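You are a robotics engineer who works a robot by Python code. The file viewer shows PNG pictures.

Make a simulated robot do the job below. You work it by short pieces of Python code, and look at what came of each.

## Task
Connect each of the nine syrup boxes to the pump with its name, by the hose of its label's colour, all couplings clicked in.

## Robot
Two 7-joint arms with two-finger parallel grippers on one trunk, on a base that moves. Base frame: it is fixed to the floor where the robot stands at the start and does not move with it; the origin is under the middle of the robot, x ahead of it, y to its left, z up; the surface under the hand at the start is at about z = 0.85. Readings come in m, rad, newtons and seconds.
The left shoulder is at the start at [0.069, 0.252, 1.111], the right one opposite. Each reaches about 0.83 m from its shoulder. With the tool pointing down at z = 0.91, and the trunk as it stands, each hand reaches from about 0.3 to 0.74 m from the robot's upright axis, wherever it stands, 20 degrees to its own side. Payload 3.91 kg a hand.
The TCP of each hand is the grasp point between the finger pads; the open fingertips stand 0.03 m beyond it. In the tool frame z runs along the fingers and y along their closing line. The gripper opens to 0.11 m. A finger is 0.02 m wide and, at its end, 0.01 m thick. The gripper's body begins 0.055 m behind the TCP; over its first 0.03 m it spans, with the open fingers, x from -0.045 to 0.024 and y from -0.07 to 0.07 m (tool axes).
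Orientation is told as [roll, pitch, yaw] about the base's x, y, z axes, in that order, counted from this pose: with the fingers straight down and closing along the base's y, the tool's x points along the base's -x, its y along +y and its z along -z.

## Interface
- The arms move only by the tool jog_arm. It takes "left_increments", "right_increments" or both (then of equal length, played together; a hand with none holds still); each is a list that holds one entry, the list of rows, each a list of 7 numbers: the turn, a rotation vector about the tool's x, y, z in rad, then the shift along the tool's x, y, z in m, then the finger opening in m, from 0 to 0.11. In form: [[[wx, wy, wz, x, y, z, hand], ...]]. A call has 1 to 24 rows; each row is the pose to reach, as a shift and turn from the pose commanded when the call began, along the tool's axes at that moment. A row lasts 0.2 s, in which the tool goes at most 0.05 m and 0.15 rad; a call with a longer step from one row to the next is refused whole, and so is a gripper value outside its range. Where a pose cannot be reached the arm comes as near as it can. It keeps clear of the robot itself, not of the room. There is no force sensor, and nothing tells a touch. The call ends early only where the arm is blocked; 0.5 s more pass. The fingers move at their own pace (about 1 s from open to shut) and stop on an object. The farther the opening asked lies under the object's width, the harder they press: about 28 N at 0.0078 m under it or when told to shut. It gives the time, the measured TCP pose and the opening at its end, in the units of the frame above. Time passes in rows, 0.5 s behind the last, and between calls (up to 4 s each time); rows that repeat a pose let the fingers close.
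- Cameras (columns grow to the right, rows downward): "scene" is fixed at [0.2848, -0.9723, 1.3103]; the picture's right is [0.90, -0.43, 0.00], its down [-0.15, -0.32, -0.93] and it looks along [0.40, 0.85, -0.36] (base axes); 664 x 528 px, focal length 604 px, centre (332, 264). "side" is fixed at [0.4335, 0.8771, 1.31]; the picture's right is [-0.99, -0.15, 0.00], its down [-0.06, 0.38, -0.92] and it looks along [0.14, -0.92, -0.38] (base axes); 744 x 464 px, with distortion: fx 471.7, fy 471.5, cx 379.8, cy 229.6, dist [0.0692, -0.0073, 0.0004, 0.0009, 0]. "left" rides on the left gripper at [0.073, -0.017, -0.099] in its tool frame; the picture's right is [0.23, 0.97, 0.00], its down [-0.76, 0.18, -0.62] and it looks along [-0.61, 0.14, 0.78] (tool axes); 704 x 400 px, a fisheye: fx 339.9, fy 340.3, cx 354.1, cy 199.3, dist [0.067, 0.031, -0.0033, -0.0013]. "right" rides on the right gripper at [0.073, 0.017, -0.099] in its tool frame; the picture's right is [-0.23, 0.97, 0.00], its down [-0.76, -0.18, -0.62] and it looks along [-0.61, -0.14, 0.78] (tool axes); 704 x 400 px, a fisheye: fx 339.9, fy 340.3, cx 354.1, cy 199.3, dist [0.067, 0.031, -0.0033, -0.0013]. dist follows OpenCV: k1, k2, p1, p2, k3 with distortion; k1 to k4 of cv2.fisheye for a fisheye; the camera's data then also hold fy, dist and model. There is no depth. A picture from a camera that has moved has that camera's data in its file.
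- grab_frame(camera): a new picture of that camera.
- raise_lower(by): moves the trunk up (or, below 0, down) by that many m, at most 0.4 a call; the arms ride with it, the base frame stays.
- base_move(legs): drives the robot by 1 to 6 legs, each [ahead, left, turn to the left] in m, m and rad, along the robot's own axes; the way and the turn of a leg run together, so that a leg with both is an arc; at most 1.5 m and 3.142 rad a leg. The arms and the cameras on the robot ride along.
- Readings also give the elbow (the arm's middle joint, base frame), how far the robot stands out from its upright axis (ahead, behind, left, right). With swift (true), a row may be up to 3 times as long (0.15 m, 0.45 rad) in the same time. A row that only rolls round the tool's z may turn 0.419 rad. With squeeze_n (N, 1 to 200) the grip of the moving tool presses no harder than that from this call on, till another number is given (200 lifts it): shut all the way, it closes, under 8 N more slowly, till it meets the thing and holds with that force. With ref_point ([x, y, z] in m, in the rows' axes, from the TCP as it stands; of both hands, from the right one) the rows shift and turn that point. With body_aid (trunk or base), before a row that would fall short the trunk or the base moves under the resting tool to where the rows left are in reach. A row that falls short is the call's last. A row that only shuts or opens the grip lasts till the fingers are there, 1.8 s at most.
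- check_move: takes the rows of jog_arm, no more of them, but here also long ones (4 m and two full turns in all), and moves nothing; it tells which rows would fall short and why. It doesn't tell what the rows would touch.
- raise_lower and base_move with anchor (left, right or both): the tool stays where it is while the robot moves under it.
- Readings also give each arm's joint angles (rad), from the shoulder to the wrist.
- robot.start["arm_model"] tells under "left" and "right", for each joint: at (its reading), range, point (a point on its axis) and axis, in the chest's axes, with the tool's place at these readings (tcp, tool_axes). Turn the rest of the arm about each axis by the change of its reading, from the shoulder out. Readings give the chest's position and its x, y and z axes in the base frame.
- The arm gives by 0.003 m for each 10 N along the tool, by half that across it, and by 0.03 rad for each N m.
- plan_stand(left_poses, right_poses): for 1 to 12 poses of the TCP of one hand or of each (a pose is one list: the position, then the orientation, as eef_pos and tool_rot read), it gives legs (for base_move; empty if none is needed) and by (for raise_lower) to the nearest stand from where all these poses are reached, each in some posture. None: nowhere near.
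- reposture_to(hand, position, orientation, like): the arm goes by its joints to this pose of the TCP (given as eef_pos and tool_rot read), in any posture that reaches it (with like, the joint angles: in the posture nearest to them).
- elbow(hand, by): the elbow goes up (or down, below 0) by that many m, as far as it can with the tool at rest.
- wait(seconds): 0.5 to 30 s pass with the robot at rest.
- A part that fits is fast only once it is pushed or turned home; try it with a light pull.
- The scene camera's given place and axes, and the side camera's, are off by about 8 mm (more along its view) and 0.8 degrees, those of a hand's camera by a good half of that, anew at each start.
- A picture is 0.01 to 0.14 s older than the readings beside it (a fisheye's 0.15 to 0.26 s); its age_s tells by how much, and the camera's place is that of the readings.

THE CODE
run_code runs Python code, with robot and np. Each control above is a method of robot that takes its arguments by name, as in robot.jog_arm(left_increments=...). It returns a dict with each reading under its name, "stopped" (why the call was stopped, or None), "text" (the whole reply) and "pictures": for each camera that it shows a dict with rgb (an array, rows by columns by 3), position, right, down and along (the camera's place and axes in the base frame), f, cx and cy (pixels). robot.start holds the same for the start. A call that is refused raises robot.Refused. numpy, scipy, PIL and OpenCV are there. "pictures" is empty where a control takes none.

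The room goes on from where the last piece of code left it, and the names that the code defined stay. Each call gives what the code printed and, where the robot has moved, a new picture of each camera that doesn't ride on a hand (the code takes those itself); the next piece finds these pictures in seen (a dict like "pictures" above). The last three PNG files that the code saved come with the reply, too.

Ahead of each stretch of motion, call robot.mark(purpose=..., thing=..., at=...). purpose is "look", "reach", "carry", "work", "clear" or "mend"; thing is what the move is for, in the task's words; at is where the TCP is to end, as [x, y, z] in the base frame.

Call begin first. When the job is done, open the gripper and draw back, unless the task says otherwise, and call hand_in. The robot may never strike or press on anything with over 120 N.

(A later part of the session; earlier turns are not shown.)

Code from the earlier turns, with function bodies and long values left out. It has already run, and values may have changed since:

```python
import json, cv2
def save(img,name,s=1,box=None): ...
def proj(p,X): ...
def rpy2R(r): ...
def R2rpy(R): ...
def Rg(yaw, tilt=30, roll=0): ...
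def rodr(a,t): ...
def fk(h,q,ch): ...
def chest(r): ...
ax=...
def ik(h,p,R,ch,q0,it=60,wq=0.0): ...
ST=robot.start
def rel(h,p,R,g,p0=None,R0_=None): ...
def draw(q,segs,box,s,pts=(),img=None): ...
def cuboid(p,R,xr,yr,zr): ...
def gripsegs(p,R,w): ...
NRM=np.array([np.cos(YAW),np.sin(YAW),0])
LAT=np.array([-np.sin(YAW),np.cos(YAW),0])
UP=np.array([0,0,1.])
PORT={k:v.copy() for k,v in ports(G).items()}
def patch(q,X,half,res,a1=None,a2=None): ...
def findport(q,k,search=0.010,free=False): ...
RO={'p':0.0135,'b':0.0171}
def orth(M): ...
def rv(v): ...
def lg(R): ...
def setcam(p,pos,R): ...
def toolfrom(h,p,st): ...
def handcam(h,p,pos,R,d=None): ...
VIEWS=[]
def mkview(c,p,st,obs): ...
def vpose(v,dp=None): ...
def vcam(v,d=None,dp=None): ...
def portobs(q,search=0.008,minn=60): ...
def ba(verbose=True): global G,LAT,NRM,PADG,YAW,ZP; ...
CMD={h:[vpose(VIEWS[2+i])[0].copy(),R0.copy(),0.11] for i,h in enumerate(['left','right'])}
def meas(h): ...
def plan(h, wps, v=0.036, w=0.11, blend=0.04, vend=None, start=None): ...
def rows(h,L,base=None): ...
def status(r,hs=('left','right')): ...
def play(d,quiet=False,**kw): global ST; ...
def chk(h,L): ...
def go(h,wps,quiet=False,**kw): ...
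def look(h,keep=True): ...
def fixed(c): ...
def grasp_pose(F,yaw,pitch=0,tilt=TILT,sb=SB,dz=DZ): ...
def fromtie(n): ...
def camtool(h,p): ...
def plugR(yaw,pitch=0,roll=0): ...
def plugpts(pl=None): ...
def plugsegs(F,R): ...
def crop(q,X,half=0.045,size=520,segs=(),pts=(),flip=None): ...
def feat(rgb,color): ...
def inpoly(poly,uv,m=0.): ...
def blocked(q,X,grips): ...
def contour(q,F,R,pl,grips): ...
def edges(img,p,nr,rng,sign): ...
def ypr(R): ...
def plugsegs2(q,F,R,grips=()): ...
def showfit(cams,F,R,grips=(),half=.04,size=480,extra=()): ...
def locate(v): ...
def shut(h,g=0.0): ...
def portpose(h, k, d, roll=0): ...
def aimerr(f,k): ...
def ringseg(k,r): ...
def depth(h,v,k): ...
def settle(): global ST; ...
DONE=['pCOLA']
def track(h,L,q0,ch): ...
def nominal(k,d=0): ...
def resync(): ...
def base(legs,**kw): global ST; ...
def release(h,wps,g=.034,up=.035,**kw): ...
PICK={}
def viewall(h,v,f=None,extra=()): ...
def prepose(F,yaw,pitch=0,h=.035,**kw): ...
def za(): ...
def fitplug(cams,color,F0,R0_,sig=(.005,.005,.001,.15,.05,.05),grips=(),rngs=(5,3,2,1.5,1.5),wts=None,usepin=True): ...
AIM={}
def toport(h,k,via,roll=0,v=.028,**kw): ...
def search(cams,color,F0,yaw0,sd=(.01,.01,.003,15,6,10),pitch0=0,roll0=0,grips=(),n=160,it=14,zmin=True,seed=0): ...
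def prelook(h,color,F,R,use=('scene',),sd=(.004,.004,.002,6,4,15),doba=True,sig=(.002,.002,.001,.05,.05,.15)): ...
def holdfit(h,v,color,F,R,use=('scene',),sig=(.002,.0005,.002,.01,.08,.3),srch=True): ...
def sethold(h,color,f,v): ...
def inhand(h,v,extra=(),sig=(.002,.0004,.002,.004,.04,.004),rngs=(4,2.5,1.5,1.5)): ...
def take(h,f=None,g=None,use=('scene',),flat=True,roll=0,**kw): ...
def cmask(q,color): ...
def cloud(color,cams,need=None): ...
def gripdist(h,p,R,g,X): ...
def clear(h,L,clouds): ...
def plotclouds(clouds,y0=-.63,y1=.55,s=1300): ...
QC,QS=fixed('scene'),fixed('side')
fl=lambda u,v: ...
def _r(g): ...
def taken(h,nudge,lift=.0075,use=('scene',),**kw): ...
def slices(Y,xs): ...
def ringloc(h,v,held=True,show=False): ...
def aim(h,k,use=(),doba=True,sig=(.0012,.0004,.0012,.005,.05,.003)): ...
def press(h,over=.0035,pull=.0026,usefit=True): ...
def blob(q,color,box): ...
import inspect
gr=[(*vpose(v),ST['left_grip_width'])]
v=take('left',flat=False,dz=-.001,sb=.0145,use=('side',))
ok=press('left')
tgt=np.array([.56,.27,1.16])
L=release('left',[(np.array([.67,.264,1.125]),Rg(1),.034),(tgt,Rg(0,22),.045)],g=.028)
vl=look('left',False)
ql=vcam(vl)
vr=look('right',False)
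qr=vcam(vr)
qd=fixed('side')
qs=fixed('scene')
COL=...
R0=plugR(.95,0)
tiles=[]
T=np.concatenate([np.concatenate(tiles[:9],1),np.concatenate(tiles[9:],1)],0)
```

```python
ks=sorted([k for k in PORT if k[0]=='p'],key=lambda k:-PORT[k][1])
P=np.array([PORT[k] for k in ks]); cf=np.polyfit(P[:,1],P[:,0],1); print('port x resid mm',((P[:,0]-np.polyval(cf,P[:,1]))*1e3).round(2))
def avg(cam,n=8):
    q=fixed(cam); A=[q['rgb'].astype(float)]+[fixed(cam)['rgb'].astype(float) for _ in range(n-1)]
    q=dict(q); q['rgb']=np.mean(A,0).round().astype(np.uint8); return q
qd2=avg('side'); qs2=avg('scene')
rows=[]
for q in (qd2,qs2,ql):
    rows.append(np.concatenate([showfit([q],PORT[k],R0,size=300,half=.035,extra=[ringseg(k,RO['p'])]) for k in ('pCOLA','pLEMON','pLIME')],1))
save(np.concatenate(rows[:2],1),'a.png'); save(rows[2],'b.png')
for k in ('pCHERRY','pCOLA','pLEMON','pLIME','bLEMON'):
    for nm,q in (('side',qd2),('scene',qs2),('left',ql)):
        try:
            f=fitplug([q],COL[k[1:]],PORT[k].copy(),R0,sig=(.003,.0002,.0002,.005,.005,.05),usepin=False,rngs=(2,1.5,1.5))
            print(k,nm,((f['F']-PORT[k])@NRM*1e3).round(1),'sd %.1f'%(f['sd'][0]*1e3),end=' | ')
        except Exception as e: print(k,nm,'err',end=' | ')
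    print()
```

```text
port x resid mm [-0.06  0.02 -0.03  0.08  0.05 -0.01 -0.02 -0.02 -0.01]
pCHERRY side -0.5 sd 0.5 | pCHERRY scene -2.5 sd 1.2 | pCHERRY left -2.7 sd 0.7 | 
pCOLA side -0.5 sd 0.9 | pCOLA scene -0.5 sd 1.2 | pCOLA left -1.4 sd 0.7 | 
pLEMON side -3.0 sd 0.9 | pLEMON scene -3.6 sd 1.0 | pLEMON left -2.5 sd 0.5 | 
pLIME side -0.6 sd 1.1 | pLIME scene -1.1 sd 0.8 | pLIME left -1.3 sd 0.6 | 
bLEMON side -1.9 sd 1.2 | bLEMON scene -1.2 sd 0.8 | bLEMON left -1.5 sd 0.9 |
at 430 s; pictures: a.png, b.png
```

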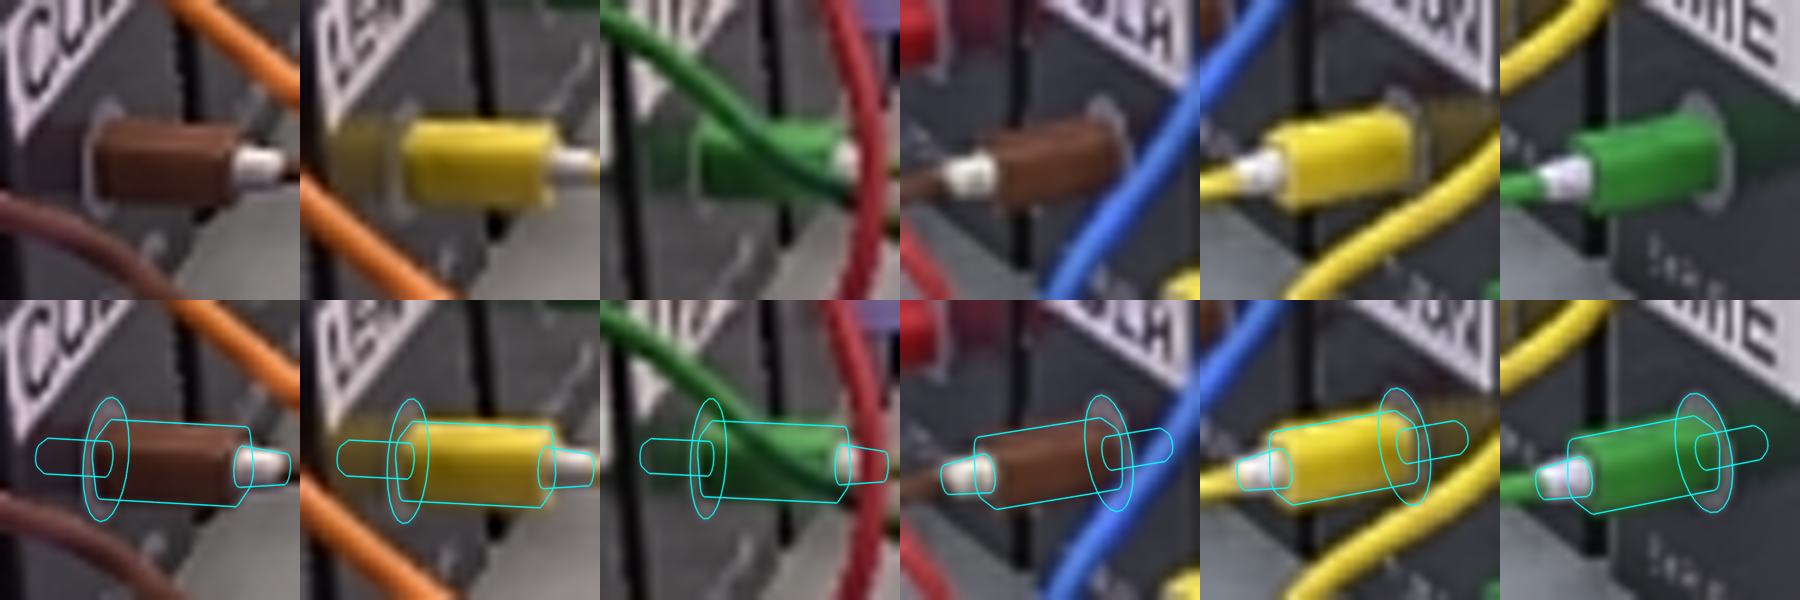

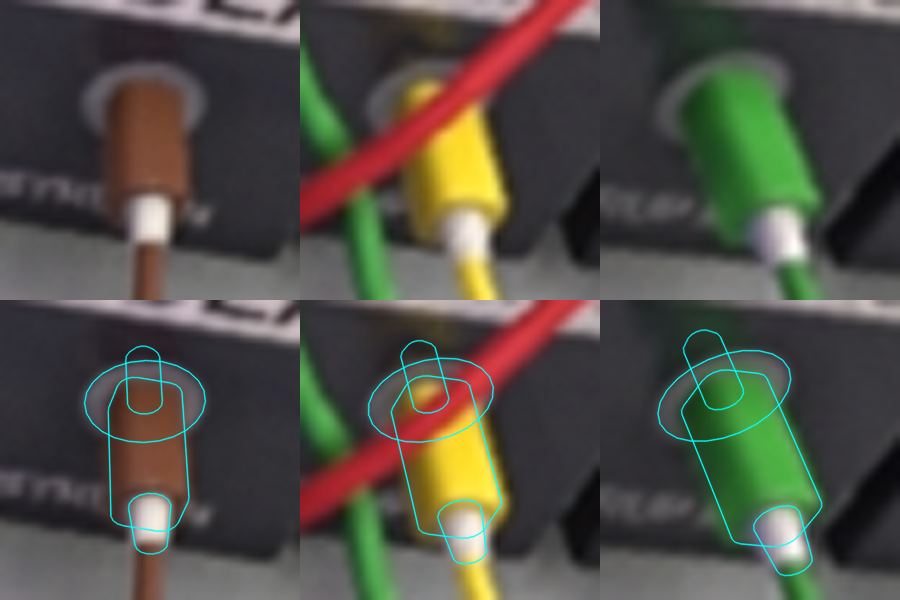

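```python
print(v.keys())
allv=[('V%d'%i,x) for i,x in enumerate(VIEWS)]+[(n,globals()[n]) for n in ('v0','vR','v2','vl','vr')]+[('aimL',AIM['left']['v']),('aimR',AIM['right']['v']),('pickL',PICK['left']['v']),('pickR',PICK['right']['v'])]
tiles=[];
for n,x in allv:
    q=vcam(x); c=PORT['pLEMON']-NRM*.015; uv=proj(q,c)[0]; d=np.linalg.norm(q['position']-c)
    ok=(0<uv[0]<704)&(0<uv[1]<400)&((c-q['position'])@q['along']>0)
    print(n,x.get('h',x.get('hand')),q['position'].round(3),'d %.2f'%d,uv.round(),ok,list(x['obs']))
    if ok and d<.42:
        t=showfit([q],PORT['pLEMON'],R0,size=250,half=.035,extra=[ringseg('pLEMON',RO['p'])]).copy(); cv2.putText(t,n,(5,20),0,.6,(255,255,255),1); tiles.append(t)
print(len(tiles))
for i in range(0,len(tiles),7): save(np.concatenate(tiles[i:i+7],1),'abc'[i//7]+'.png')
```

```text
dict_keys(['cam', 'p', 'obs', 'dp', 'pos', 'R', 'w'])
V0 None [ 0.278 -0.979  1.321] d 1.20 [317. 259.] True ['cgreen1', 'tgreen1', 'cgreen2', 'tgreen2', 'cyellow1', 'tyellow1', 'cyellow2', 'tyellow2', 'corange1', 'torange1', 'corange2', 'torange2', 'cpurple2', 'tpurple2', 'tpink1', 'tpink2', 'cbrown1', 'tbrown1', 'cbrown2', 'tbrown2', 'cblue1', 'tblue1', 'cblue2', 'tblue2', 'pORANGE', 'bCOLA', 'pCHERRY', 'bORANGE', 'pCOLA', 'bLIME', 'pLEMON', 'bCHERRY', 'pLIME', 'bTONIC', 'pGINGER', 'bLEMON', 'pTONIC', 'bGRAPE', 'pGUAVA', 'bGINGER', 'pGRAPE', 'bGUAVA']
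V1 None [0.434 0.878 1.312] d 0.98 [287. 254.] True ['cbrown1', 'tbrown1', 'cbrown2', 'tbrown2', 'cblue1', 'tblue1', 'cblue2', 'tblue2', 'cpink1', 'cpink2', 'cpurple2', 'tpurple2', 'corange2', 'torange2', 'corange1', 'torange1', 'cgreen1', 'cgreen2', 'cyellow1', 'cyellow2', 'pORANGE', 'bCOLA', 'pCHERRY', 'bORANGE', 'pCOLA', 'bLIME', 'pLEMON', 'bCHERRY', 'pLIME', 'bTONIC', 'bLEMON', 'bGRAPE']
V2 None [0.421 0.147 1.302] d 0.53 [241. 187.] True ['cbrown1', 'tbrown1', 'cbrown2', 'tbrown2', 'cblue1', 'tblue1', 'cblue2', 'tblue2', 'cpink2', 'tpink2', 'cpurple2', 'tpurple2', 'corange2', 'pORANGE', 'pCHERRY', 'pCOLA', 'pLEMON', 'pGINGER', 'pTONIC', 'bGRAPE', 'pGUAVA']
V3 None [ 0.354 -0.237  1.312] d 0.64 [570. 194.] True ['cgreen1', 'tgreen1', 'cgreen2', 'tgreen2', 'cyellow1', 'cyellow2', 'tyellow2', 'corange1', 'torange1', 'corange2', 'torange2', 'cpurple2', 'cpink1', 'tpink1', 'cpink2', 'tpink2', 'cbrown1', 'tbrown1', 'cbrown2', 'tbrown2', 'pCHERRY', 'pCOLA', 'bLIME', 'pGINGER', 'pTONIC', 'pGUAVA', 'pGRAPE']
V4 None [0.611 0.135 0.971] d 0.17 [126. 124.] True ['pORANGE', 'pCHERRY', 'pLEMON']
V5 None [0.381 0.337 1.258] d 0.59 [169. 184.] True ['pORANGE', 'pLEMON', 'pLIME', 'bTONIC', 'pGINGER', 'bLEMON', 'pTONIC']
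V6 None [ 0.41  -0.197  1.312] d 0.58 [553. 172.] True ['pCHERRY', 'bLIME', 'pLIME', 'pGINGER', 'pTONIC', 'pGUAVA', 'pGRAPE']
V7 None [ 0.647 -0.362  0.967] d 0.43 [276. 353.] False ['pGRAPE']
V8 None [0.593 0.063 0.973] d 0.17 [364. 178.] True ['pLIME', 'pGINGER', 'pTONIC']
V9 None [ 0.631 -0.148  1.099] d 0.30 [638. -72.] False ['bTONIC', 'pTONIC', 'bGRAPE', 'pGUAVA', 'bGINGER', 'pGRAPE', 'bGUAVA']
V10 None [ 0.553 -0.217  0.981] d 0.34 [528. 254.] True ['pORANGE', 'pTONIC']
V11 None [ 0.472 -0.055  1.203] d 0.42 [602.  31.] True ['pLIME', 'bTONIC', 'pGINGER', 'pGUAVA']
V12 None [ 0.594 -0.04   0.973] d 0.19 [561. 141.] True ['pGINGER', 'pTONIC', 'pGUAVA']
V13 None [0.62  0.17  1.105] d 0.27 [187.  21.] True ['bORANGE', 'bCHERRY', 'bTONIC', 'pGINGER']
V14 None [0.623 0.064 1.107] d 0.24 [330. -23.] False ['bTONIC', 'pGINGER', 'pTONIC', 'bGRAPE']
V15 None [ 0.627 -0.256  1.104] d 0.38 [736. -52.] False ['pGUAVA', 'bGINGER', 'bGUAVA']
v0 None [ 0.354 -0.237  1.312] d 0.64 [570. 194.] True ['cgreen1', 'tgreen1', 'cgreen2', 'tgreen2', 'cyellow1', 'cyellow2', 'tyellow2', 'corange1', 'torange1', 'corange2', 'torange2', 'cpurple2', 'cpink1', 'tpink1', 'cpink2', 'tpink2', 'cbrown1', 'tbrown1', 'cbrown2', 'tbrown2', 'pCHERRY', 'pCOLA', 'bLIME', 'pGINGER', 'pTONIC', 'pGUAVA', 'pGRAPE']
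vR None [ 0.495 -0.484  1.257] d 0.69 [ 834. -181.] False []
v2 None [0.651 0.064 1.105] d 0.23 [318. -63.] False ['bTONIC', 'pGINGER']
vl None [0.447 0.254 1.222] d 0.48 [173.  64.] True []
vr None [ 0.47  -0.137  1.199] d 0.45 [580. -20.] False []
aimL None [0.613 0.24  1.099] d 0.31 [ 80. -55.] False []
aimR None [ 0.632 -0.362  1.102] d 0.47 [811. -47.] False []
pickL None [0.605 0.348 0.965] d 0.34 [-362. -156.] False []
pickR None [ 0.509 -0.257  0.969] d 0.39 [ 799. -221.] False []
5
at 430 s; pictures: a.png
```

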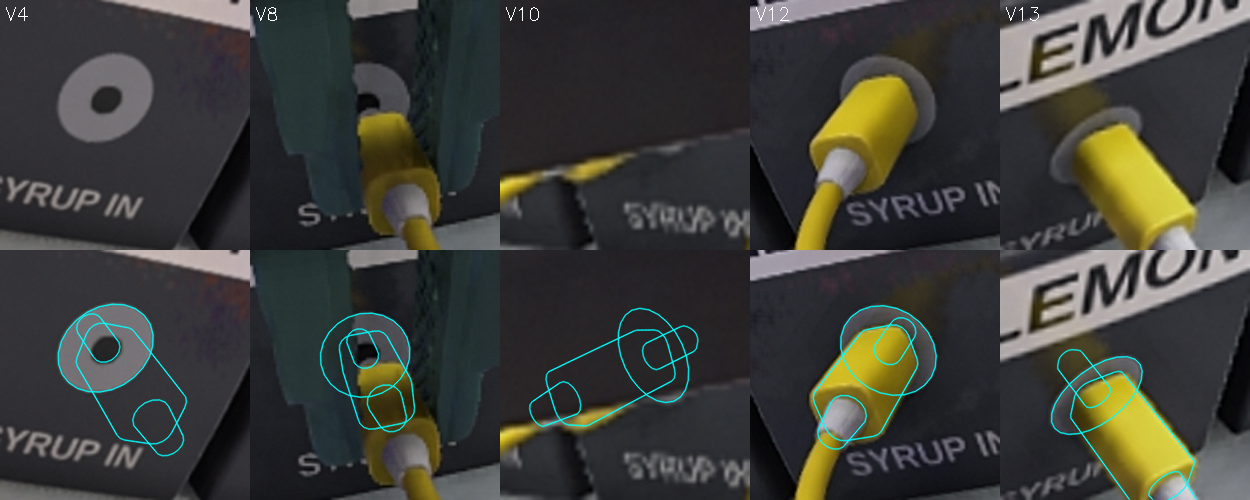

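```python
def seat(k,qq,rn=(2,1.5,1.5)):
    f=fitplug(qq,COL[k[1:]],PORT[k].copy(),R0,sig=(.003,.0004,.0004,.03,.03,.1),usepin=False,rngs=rn)
    return '%s %s ypr %s sd %.1f n %d med %.2f bias %s'%(k,((f['F']-PORT[k])@np.c_[NRM,LAT,UP]*1e3).round(1),ypr(f['R']),f['sd'][0]*1e3,f['n'],f['med'],f['bias'].round(1)),f
for n,x in [('V12',VIEWS[12]),('V13',VIEWS[13]),('V11',VIEWS[11])]:
    for k in ('pLEMON','pCOLA','pLIME'):
        q=vcam(x); uv=proj(q,PORT[k]-NRM*.015)[0]
        if 0<uv[0]<704 and 0<uv[1]<400: print(n,seat(k,[q])[0])
for k in ('pLEMON','pCOLA','pLIME'): print('now',seat(k,[qd2,qs2,ql])[0])
for nm in ('QS','QC','QL','QR','q0'):
    q=globals()[nm]; print(nm,q['position'].round(3),q['rgb'].shape)
im=[]
for q in (QS,QC,qd2,qs2):
    im.append(showfit([q],PORT['pLEMON'],R0,size=400,half=.035,extra=[ringseg('pLEMON',RO['p'])]))
save(np.concatenate(im,1),'a.png')
save(np.concatenate([showfit([vcam(VIEWS[i])],PORT[k],R0,size=450,half=.03,extra=[ringseg(k,RO['p'])]) for i,k in ((12,'pLEMON'),(13,'pLEMON'),(13,'pCOLA'))],1),'b.png')
```

```text
V12 pLEMON [-1.7  0.1  0.1] ypr [1.4 0.1 1.1] sd 0.7 n 94 med 0.22 bias [1.2 0.3]
V12 pLIME [ 0.1 -0.1  0. ] ypr [-0.6  0.1 -1.1] sd 2.3 n 88 med 0.03 bias [-0.5  0. ]
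V13 pLEMON [-1.8 -0.2  0.1] ypr [ 1.  -0.2  1.9] sd 0.4 n 61 med 0.20 bias [ 1.  -0.1]
V13 pLIME [-0.4 -0.  -0. ] ypr [ 1.  -0.5  0. ] sd 0.4 n 85 med 0.21 bias [ 0.6 -0.4]
V11 pLEMON [-1.8 -0.1 -0. ] ypr [ 1.4 -0.1 -2.2] sd 0.6 n 66 med 0.17 bias [ 1. -0.]
V11 pLIME [ 1.  -0.1  0. ] ypr [ 2.  -0.2  0. ] sd 1.5 n 60 med 0.04 bias [-0.   0.1]
now pLEMON [-3.1 -0.1  0.5] ypr [ 1.6 -0.9  0.9] sd 0.5 n 123 med 0.27 bias [ 0.6 -0.2  0.7 -0.   0.8 -0.2]
now pCOLA [-1.2 -0.   0. ] ypr [ 1.  -0.7  1.6] sd 0.5 n 126 med 0.18 bias [ 0.2 -0.   0.3  0.   0.1 -0.1]
now pLIME [-1.4  0.1  0.1] ypr [ 0.4 -0.6  0.1] sd 0.5 n 121 med 0.23 bias [ 0.3  0.   0.4  0.1  0.4 -0.1]
QS [0.434 0.878 1.312] (464, 744, 3)
QC [ 0.278 -0.978  1.321] (528, 664, 3)
QL [0.382 0.337 1.259] (400, 704, 3)
QR [ 0.495 -0.484  1.257] (400, 704, 3)
q0 [ 0.354 -0.237  1.312] (400, 704, 3)
at 430 s; pictures: a.png, b.png
```

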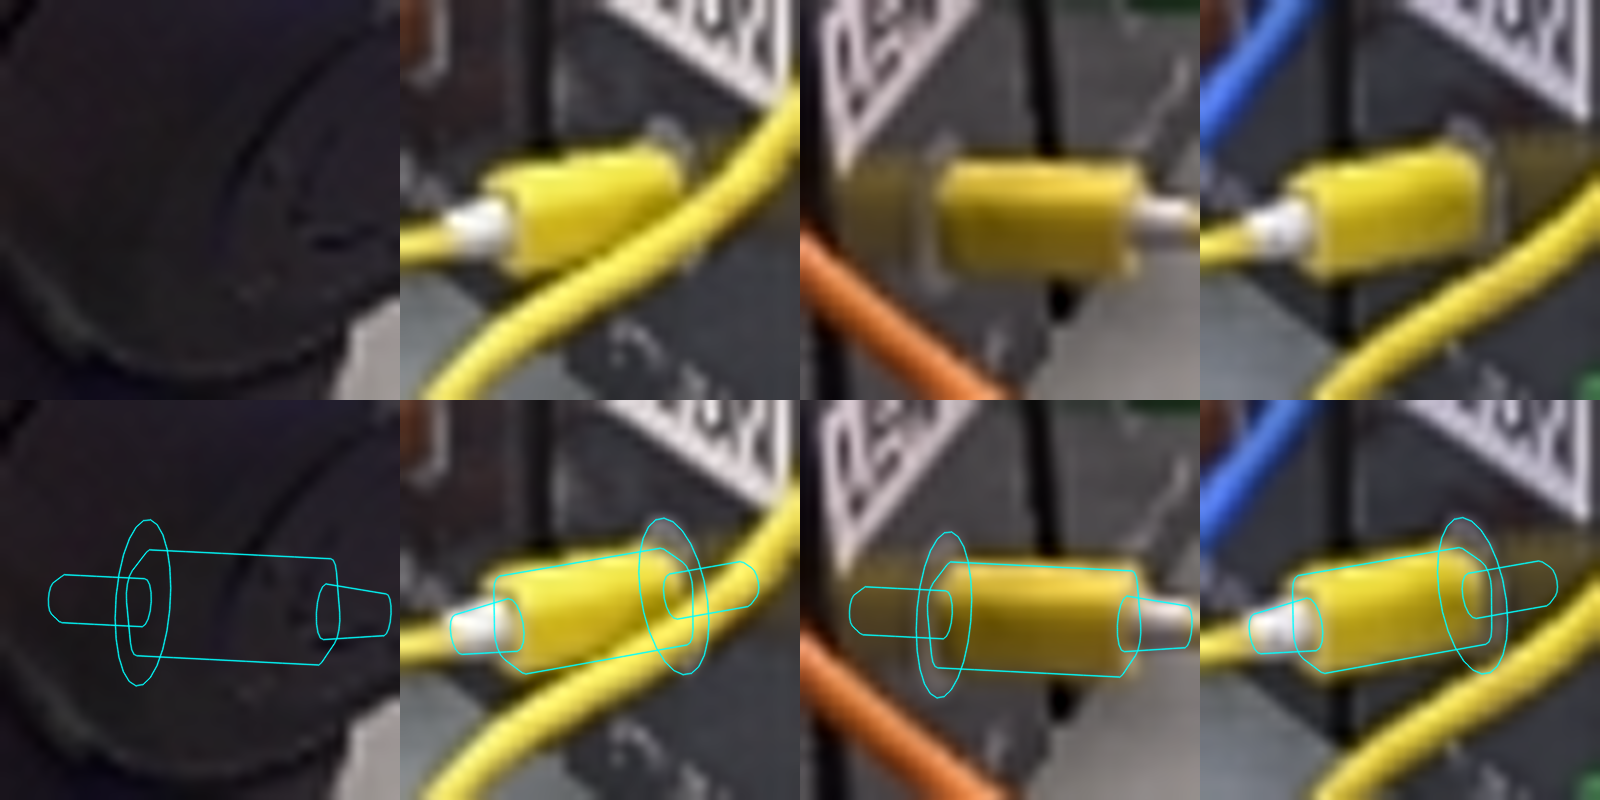

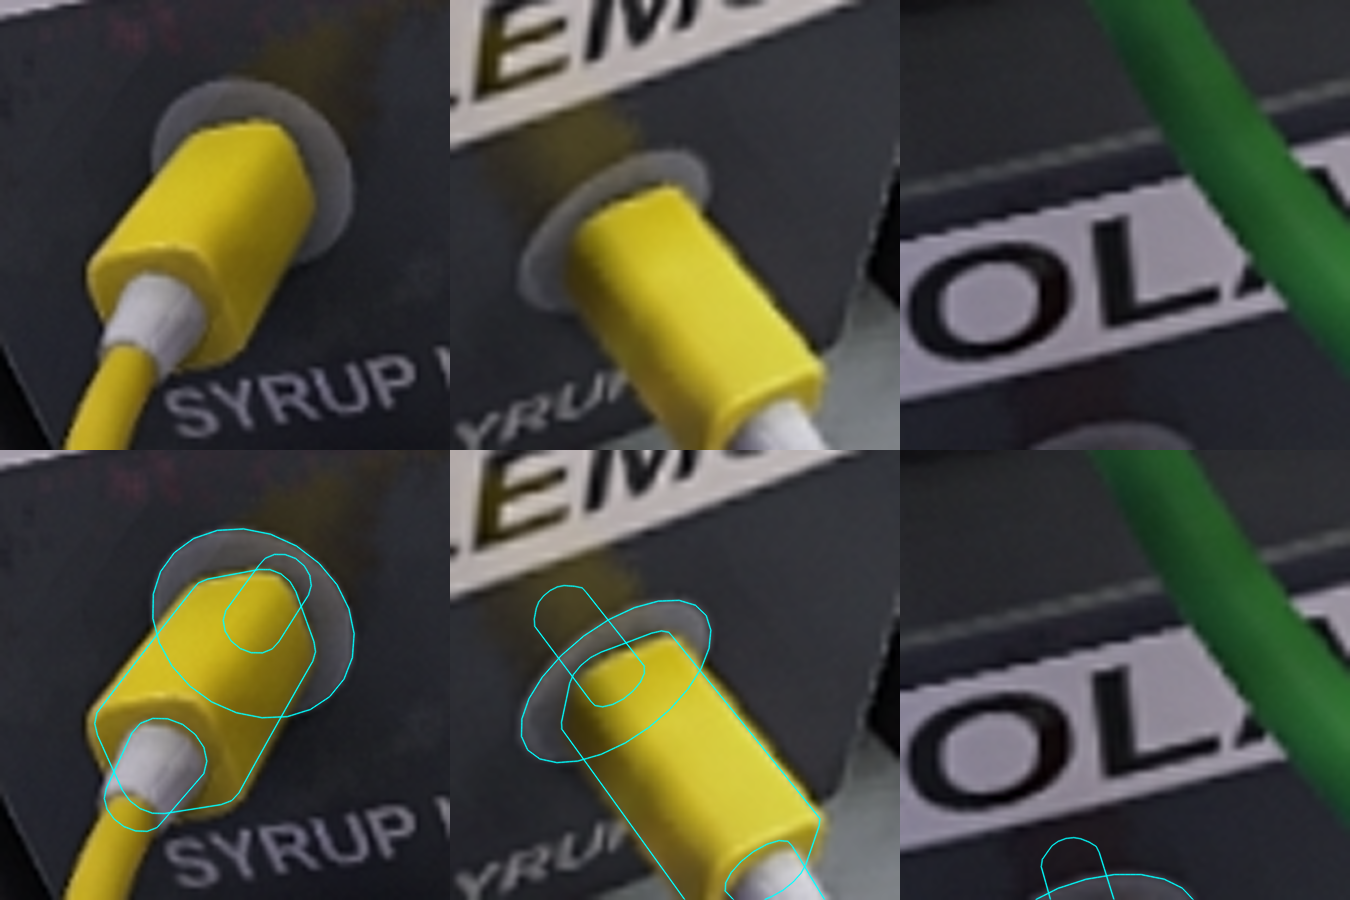

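```python
allv2=[('V%d'%i,VIEWS[i]) for i in range(9,16)]+[(n,globals()[n]) for n in ('vR','v2','vl','vr')]+[('aimL',AIM['left']['v']),('aimL2',AIM['left']['v2']),('aimR',AIM['right']['v']),('aimR2',AIM['right']['v2']),('pickL',PICK['left']['v']),('pickR',PICK['right']['v'])]
res={}; tl={}
for n,x in allv2:
    q=vcam(x)
    for k in PORT:
        c=PORT[k]-NRM*.015; uv=proj(q,c)[0]; d=np.linalg.norm(q['position']-c)
        if not(15<uv[0]<689 and 15<uv[1]<385 and (c-q['position'])@q['along']>0 and d<.40): continue
        m=cmask(q,COL[k[1:]]); pts=(proj(q,np.array([PORT[k]-NRM*s for s in (.006,.012,.018,.024)]))*2+1).astype(int)
        try: okk=m[pts[:,1],pts[:,0]].all()
        except: okk=False
        if not okk: continue
        f=seat(k,[q])[1]
        if f['sd'][0]<.001:
            res.setdefault(k,[]).append((n,round(float((f['F']-PORT[k])@NRM*1e3),1),round(d,2)))
            if k not in tl or f['sd'][0]<tl[k][0]: tl[k]=(f['sd'][0],n,showfit([q],PORT[k],R0,size=300,half=.03)[:300].copy())
for k in PORT: print(k,res.get(k))
T=[]
for k,(s,n,t) in tl.items(): cv2.putText(t,k+' '+n,(5,20),0,.6,(255,255,255),1); T.append(t)
while len(T)%6: T.append(np.zeros_like(T[0]))
save(np.concatenate([np.concatenate(T[i:i+6],1) for i in range(0,len(T),6)],0),'a.png')
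```

```text
pORANGE [('aimL', -0.3, np.float64(0.27))]
bCOLA [('aimL', -0.9, np.float64(0.22)), ('aimL2', -1.3, np.float64(0.2))]
pCHERRY None
bORANGE None
pCOLA None
bLIME [('V14', -0.1, np.float64(0.2)), ('v2', -0.6, np.float64(0.17)), ('aimL', -0.4, np.float64(0.2)), ('aimL2', -0.4, np.float64(0.18))]
pLEMON [('V12', -1.7, np.float64(0.19)), ('V13', -1.8, np.float64(0.27))]
bCHERRY [('vr', -2.4, np.float64(0.4))]
pLIME [('V13', -0.4, np.float64(0.33)), ('V14', -0.5, np.float64(0.27))]
bTONIC None
pGINGER None
bLEMON [('V14', -0.7, np.float64(0.29)), ('V15', -0.3, np.float64(0.2)), ('v2', -0.7, np.float64(0.27))]
pTONIC None
bGRAPE [('aimR2', 0.0, np.float64(0.17))]
pGUAVA None
bGINGER None
pGRAPE [('V15', -0.9, np.float64(0.33)), ('aimR', -1.3, np.float64(0.26))]
bGUAVA [('vR', -2.4, np.float64(0.37)), ('aimR', -0.6, np.float64(0.22)), ('aimR2', -0.5, np.float64(0.2))]
at 430 s; pictures: a.png
```

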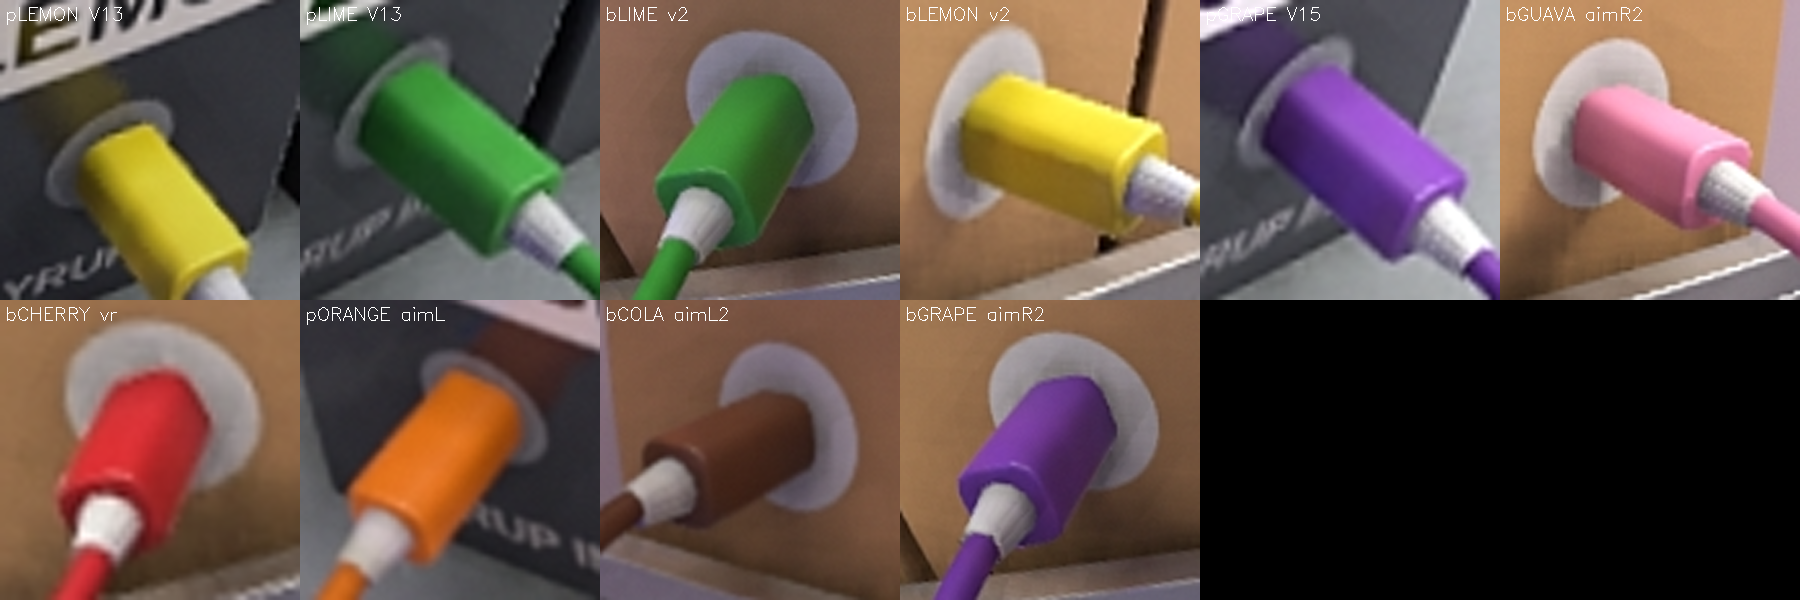

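```python
CL2={}
for c in ('red','green','yellow','blue'):
    X=cloud(c,[qd2,qs2]); 
    # keep what neither hand camera contradicts
    for q in (ql,qr):
        m=cmask(q,c); uv=((proj(q,X)+.5)*2).astype(int); ins=(uv[:,0]>=0)&(uv[:,1]>=0)&(uv[:,0]<m.shape[1])&(uv[:,1]<m.shape[0])
        if q is ql:
            keep=~ins; keep[ins]=cv2.dilate(m.astype(np.uint8),np.ones((9,9)))[uv[ins,1],uv[ins,0]]>0; X=X[keep]
    X=X[X[:,0]<.75]; CL2[c]=X; print(c,len(X)); slices(X,np.arange(.745,.53,-.02))
import matplotlib; matplotlib.use('Agg'); import matplotlib.pyplot as plt
fig,ax=plt.subplots(1,2,figsize=(14,7))
for c,X in CL2.items():
    ax[0].scatter(-X[:,1],X[:,0],s=2,c=c if c!='yellow' else 'gold'); ax[1].scatter(-X[:,1],X[:,2],s=2,c=c if c!='yellow' else 'gold')
for a_ in ax: a_.set_aspect('equal'); a_.grid(); a_.axvline(-.049)
plt.tight_layout(); plt.savefig('a.png',dpi=90)
```

```text
red 607
0.745 [[0.26, 0.902], [0.051, 1.029]]
0.725 [[0.053, 1.027], [0.27, 0.918]]
0.705 [[0.066, 1.021], [0.261, 0.9], [0.158, 0.869], [0.115, 0.878]]
0.685 [[0.244, 0.893], [0.091, 0.998], [0.122, 0.913], [0.174, 0.902]]
0.665 [[0.164, 0.932]]
green 275
0.745 [[-0.061, 0.902], [0.153, 1.028]]
0.725 [[0.148, 1.023]]
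0.705 [[-0.056, 0.902], [0.138, 1.009]]
0.685 [[0.114, 0.974], [0.126, 0.986], [-0.054, 0.902]]
0.665 [[0.097, 0.951], [0.002, 0.899], [-0.026, 0.902], [0.038, 0.89]]
0.645 [[0.088, 0.932], [0.045, 0.907], [0.086, 0.895]]
0.625 [[0.12, 0.89], [0.066, 0.906], [0.082, 0.917]]
0.605 [[0.117, 0.882]]
yellow 887
0.745 [[-0.161, 1.03], [0.044, 0.897]]
0.725 [[-0.156, 1.017]]
0.705 [[-0.139, 0.981], [0.04, 0.898]]
0.685 [[0.036, 0.897], [-0.124, 0.962]]
0.665 [[-0.049, 0.88], [-0.111, 0.939]]
0.645 [[0.056, 0.862], [-0.096, 0.903], [-0.02, 0.909]]
0.625 [[-0.018, 0.855], [-0.137, 0.919], [-0.093, 0.891], [-0.066, 0.928]]
0.605 [[-0.147, 0.917], [-0.095, 0.937], [-0.092, 0.89], [-0.052, 0.905]]
0.585 [[-0.106, 0.91]]
blue 206
0.745 [[-0.269, 0.899], [-0.06, 1.03]]
0.725 [[-0.308, 0.914], [-0.062, 1.028]]
0.705 [[-0.29, 0.912], [-0.068, 1.024]]
0.685 [[-0.267, 0.901]]
0.665 [[-0.088, 0.986]]
0.645 [[-0.095, 0.968], [-0.254, 0.898], [-0.204, 0.87]]
0.625 [[-0.097, 0.914], [-0.126, 0.946]]
0.585 [[-0.172, 0.862], [-0.14, 0.878], [-0.128, 0.856]]
Traceback (most recent call last):
  File "code155", line 10, in <module>
    import matplotlib; matplotlib.use('Agg'); import matplotlib.pyplot as plt
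    ^^^^^^^^^^^^^^^^^
ModuleNotFoundError: No module named 'matplotlib'
at 430 s; pictures: none, as the robot has not moved
```

```python
Fy=PORT['pLEMON']-NRM*.0015
pgy,Ry=grasp_pose(Fy,.95,0,sb=.0145,dz=-.001); o=CMD['right'][0]-meas('right')[0]; print(pgy,o)
prey=pgy+UP*.016-NRM*.025+o*[0,1,0]
W=[(np.array([.60,-.03,1.09]),Rg(0),.028),(np.array([.645,.035,.985]),Ry,.028),(prey,Ry,.028)]
L=plan('right',W,v=.03); print(chk('right',L+[(pgy+NRM*.006,Ry,.028)])); clear('right',L,CL2)
robot.mark(purpose='mend',thing='yellow coupling at the LEMON pump, which stands 1.4 mm proud: grip it to press it home again',at=pgy.tolist())
play({'right':L}); settle()
vy=look('right',False); locate(vy); ringloc('right',vy,held=False); qy=vcam(vy)
print('act-cmd',((vpose(vy)[0]-CMD['right'][0])*1e3).round(1))
gr=[(*vpose(vy),ST['right_grip_width'])]
fy=fitplug([qy],'yellow',Fy.copy(),R0,grips=gr,sig=(.002,.001,.001,.02,.02,.1),usepin=False,rngs=(3,2,1.5,1.5))
print(((fy['F']-PORT['pLEMON'])@np.c_[NRM,LAT,UP]*1e3).round(1),ypr(fy['R']),(fy['sd']*1e3).round(1))
viewall('right',vy,fy,extra=[ringseg('pLEMON',RO['p'])])
```

```text
[0.7597 0.0485 0.8734] [ 0.0022 -0.0015 -0.0027]
Traceback (most recent call last):
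  File "code156", line 5, in <module>
    L=plan('right',W,v=.03); print(chk('right',L+[(pgy+NRM*.006,Ry,.028)])); clear('right',L,CL2)
                                   ~~~^^^^^^^^^^^^^^^^^^^^^^^^^^^^^^^^^^^^
  File "code11", line 48, in chk
    return robot.check_move(**{h+'_increments':[rows(h,[L[i] for i in idx])]})['text']
                                                ~~~~^^^^^^^^^^^^^^^^^^^^^^^
TypeError: 'list' object is not callable
at 430 s; pictures: none, as the robot has not moved
```

```python
import linecache,types,dis,re
mine=set('H t c0 pp Rp p f q ok tgt L qs vl ql qd cams out c F0 y0 f0 Xr Xg Z y m W lab Fb Fo pgb Rb pgo Ro pc Rc po Ro2 dy s a p1 v gr cs fb fb2 pre Rpre o vr qr COL R0 tiles k T ks P cf avg qd2 qs2 rows nm allv n x uv d i seat im res tl pts okk CL2 X ins keep Fy pgy Ry prey fn allv2 e'.split())
def gl(co):
    s_={i_.argval for i_ in dis.get_instructions(co) if i_.opname=='LOAD_GLOBAL'}
    for c_ in co.co_consts:
        if isinstance(c_,types.CodeType): s_|=gl(c_)
    return s_
for n_,f_ in list(globals().items()):
    if isinstance(f_,types.FunctionType) and f_.__globals__ is globals():
        u_=gl(f_.__code__)&mine
        if u_: print(n_,u_)
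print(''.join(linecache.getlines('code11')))
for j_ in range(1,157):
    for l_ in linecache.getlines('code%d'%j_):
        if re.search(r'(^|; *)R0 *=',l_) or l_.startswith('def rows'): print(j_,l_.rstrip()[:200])
```

```text
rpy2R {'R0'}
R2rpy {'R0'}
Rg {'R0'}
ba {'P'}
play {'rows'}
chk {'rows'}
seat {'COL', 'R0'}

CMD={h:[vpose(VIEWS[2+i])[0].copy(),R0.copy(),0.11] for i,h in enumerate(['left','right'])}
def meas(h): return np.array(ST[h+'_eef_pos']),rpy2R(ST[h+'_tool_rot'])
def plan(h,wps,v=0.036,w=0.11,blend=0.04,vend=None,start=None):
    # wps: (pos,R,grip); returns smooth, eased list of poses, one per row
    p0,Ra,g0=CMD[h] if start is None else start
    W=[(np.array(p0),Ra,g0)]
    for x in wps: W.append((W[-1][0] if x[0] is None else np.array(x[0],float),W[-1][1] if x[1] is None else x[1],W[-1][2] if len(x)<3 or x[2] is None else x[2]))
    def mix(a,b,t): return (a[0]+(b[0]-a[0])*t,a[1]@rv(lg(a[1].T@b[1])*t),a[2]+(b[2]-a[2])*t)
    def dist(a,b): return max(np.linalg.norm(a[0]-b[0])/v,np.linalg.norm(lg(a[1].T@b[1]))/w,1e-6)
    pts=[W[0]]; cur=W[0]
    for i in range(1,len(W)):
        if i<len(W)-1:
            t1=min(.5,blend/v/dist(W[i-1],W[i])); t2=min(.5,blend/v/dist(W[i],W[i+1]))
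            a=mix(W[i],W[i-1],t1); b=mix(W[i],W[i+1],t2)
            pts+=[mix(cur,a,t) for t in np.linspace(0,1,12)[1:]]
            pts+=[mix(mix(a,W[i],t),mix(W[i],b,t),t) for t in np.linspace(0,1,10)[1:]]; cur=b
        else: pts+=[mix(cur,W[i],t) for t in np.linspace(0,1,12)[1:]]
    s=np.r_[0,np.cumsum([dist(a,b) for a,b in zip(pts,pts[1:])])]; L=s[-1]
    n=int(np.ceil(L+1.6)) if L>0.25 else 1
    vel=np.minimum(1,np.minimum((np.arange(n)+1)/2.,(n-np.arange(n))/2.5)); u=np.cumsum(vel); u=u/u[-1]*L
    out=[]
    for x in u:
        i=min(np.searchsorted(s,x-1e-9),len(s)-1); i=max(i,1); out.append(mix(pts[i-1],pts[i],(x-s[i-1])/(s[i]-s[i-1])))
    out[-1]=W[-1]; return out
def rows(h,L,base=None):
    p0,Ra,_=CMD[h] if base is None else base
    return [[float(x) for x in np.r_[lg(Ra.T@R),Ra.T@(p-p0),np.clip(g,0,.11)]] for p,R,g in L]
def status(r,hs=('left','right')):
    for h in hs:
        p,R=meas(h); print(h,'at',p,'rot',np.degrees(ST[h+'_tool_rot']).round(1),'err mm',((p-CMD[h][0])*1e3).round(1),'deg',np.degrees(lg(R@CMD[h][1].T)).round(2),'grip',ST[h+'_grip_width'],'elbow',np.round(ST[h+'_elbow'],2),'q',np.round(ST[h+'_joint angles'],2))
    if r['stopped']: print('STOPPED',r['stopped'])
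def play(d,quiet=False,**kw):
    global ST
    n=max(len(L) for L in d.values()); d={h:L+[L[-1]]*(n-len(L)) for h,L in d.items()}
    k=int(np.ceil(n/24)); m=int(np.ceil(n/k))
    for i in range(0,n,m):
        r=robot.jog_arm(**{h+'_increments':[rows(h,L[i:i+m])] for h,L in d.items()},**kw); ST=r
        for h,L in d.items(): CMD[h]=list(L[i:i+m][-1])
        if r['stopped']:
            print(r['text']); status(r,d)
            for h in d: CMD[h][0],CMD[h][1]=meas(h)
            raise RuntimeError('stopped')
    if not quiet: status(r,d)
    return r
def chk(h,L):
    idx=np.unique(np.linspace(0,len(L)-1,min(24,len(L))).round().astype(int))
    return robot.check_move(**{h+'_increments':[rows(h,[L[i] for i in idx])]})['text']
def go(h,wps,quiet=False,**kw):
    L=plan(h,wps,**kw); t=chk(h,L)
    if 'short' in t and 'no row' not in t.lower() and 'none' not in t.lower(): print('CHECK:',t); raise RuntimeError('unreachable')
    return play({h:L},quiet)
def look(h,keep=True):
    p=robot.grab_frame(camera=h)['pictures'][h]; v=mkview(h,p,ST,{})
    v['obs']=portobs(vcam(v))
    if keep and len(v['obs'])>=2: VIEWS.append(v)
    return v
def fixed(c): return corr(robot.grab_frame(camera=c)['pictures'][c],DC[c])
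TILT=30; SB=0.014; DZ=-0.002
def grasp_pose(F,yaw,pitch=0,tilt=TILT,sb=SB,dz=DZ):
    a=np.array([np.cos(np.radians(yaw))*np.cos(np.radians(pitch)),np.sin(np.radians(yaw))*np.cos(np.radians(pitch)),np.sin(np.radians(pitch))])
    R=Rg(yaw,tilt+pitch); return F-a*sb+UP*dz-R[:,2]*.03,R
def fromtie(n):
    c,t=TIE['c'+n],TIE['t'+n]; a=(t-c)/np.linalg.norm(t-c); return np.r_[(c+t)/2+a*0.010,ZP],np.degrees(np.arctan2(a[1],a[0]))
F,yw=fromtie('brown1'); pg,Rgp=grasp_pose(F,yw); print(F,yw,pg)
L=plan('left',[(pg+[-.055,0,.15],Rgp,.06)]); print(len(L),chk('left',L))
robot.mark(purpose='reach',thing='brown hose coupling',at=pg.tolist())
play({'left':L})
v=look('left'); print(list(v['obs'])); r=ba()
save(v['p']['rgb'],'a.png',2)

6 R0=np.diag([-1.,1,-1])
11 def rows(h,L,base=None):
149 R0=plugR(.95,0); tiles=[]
at 430 s; pictures: none, as the robot has not moved
```

```python
RP=plugR(.95,0); R0=np.diag([-1.,1,-1])
def rows(h,L,base=None):
    p0,Ra,_=CMD[h] if base is None else base
    return [[float(x) for x in np.r_[lg(Ra.T@R),Ra.T@(p-p0),np.clip(g,0,.11)]] for p,R,g in L]
def seat(k,qq,rn=(2,1.5,1.5),grips=()):
    f=fitplug(qq,COL[k[1:]],PORT[k].copy(),RP,sig=(.003,.0004,.0004,.03,.03,.1),usepin=False,rngs=rn,grips=grips)
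    return '%s %s ypr %s sd %.1f n %d med %.2f bias %s'%(k,((f['F']-PORT[k])@np.c_[NRM,LAT,UP]*1e3).round(1),ypr(f['R']),f['sd'][0]*1e3,f['n'],f['med'],f['bias'].round(1)),f
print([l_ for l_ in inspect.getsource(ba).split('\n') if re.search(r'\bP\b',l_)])
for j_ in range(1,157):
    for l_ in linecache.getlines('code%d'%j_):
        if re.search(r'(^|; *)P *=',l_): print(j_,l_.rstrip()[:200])
print(np.degrees(lg(meas('right')[1]@CMD['right'][1].T)).round(2), np.degrees(lg(meas('left')[1]@CMD['left'][1].T)).round(2))
Fy=PORT['pLEMON']-NRM*.0015
pgy,Ry=grasp_pose(Fy,.95,0,sb=.0145,dz=-.001); o=CMD['right'][0]-meas('right')[0]; print(pgy,o,Ry.round(2))
prey=pgy+UP*.016-NRM*.025+o*[0,1,0]
Wy=[(np.array([.60,-.03,1.09]),Rg(0),.028),(np.array([.645,.035,.985]),Ry,.028),(prey,Ry,.028)]
Ly=plan('right',Wy,v=.03); print(chk('right',Ly+[(pgy+NRM*.006,Ry,.028)])); clear('right',Ly,CL2)
```

```text
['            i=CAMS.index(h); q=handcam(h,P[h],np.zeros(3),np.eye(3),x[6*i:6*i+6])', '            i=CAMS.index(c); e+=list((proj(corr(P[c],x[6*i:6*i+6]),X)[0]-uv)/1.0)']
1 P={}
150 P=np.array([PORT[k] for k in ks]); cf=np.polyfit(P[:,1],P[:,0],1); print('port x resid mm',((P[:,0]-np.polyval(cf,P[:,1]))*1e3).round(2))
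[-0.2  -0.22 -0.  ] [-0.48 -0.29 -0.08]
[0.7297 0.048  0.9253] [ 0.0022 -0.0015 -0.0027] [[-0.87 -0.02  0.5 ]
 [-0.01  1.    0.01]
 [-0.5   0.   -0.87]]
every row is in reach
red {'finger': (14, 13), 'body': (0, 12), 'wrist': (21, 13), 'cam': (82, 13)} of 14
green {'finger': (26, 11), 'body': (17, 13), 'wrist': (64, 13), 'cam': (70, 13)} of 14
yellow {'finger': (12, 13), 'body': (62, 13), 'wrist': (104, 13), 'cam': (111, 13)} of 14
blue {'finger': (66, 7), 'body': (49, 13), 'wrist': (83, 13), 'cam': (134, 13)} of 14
at 430 s; pictures: scene, side
```

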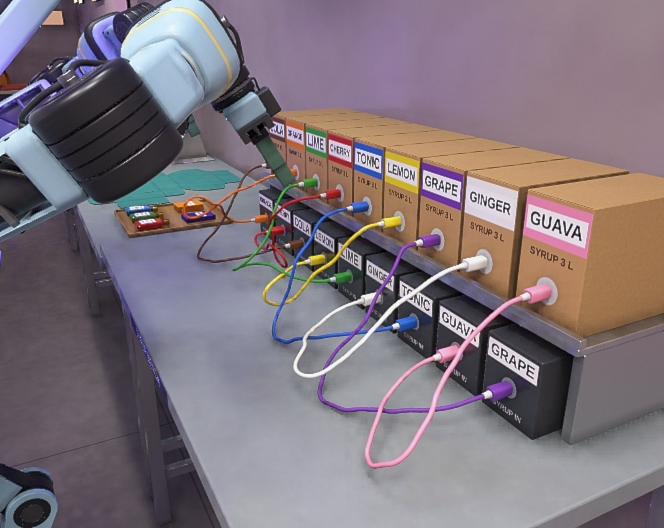

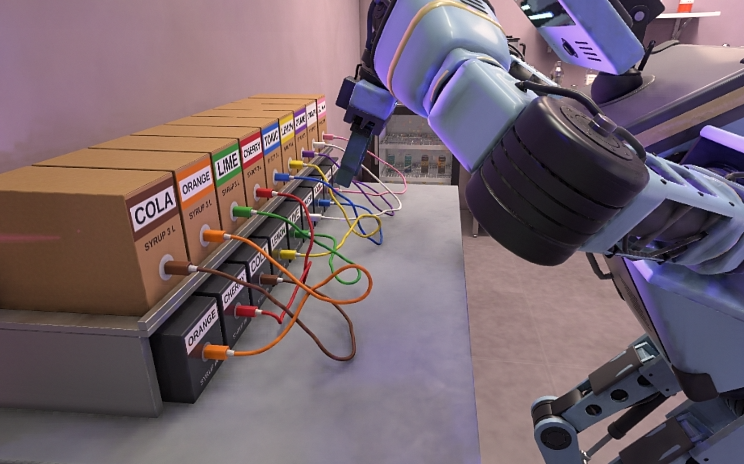

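```python
P=dict(robot.start['pictures'])
robot.mark(purpose='mend',thing='yellow coupling at the LEMON pump, which stands proud: grip it to press it home again',at=pgy.tolist())
play({'right':Ly}); settle()
vy=look('right',False); locate(vy); ringloc('right',vy,held=False); qy=vcam(vy)
print('act-cmd',((vpose(vy)[0]-CMD['right'][0])*1e3).round(1))
gr=[(*vpose(vy),ST['right_grip_width'])]
for k in ('pLEMON','pLIME','pCOLA'):
    s_,f_=seat(k,[qy],grips=gr); print(s_)
    if k=='pLEMON': fy=f_
viewall('right',vy,fy,extra=[ringseg('pLEMON',RO['p'])])
```

```text
right at [0.705  0.048  0.9434] rot [  0.1 -30.3   0.7] err mm [0.2 1.9 2.1] deg [ 0.05 -0.25 -0.18] grip 0.0277 elbow [ 0.46 -0.22  1.15] q [ 2.24  0.17 -1.81  1.35  1.26 -1.21  1.28]
rings [('pCHERRY', 27), ('pCOLA', 19), ('pLEMON', 26), ('pLIME', 33)] tip moved [-0.59 -0.05 -0.43] bias 0.02 med 0.11
act-cmd [-1.   1.6  1.8]
pLEMON [-1.3 -0.3  0.1] ypr [1.2 0.3 1.5] sd 0.8 n 90 med 0.21 bias [0.9 0.3]
pLIME [-0.5 -0.1  0.1] ypr [-0.7 -0.5 -3. ] sd 0.6 n 89 med 0.20 bias [0.8 0.4]
pCOLA [-0.2 -0.  -0. ] ypr [ 1.3 -0.3  1.4] sd 0.8 n 92 med 0.07 bias [0.5 0.1]
at 433 s; pictures: scene, side, a.png, b.png
```

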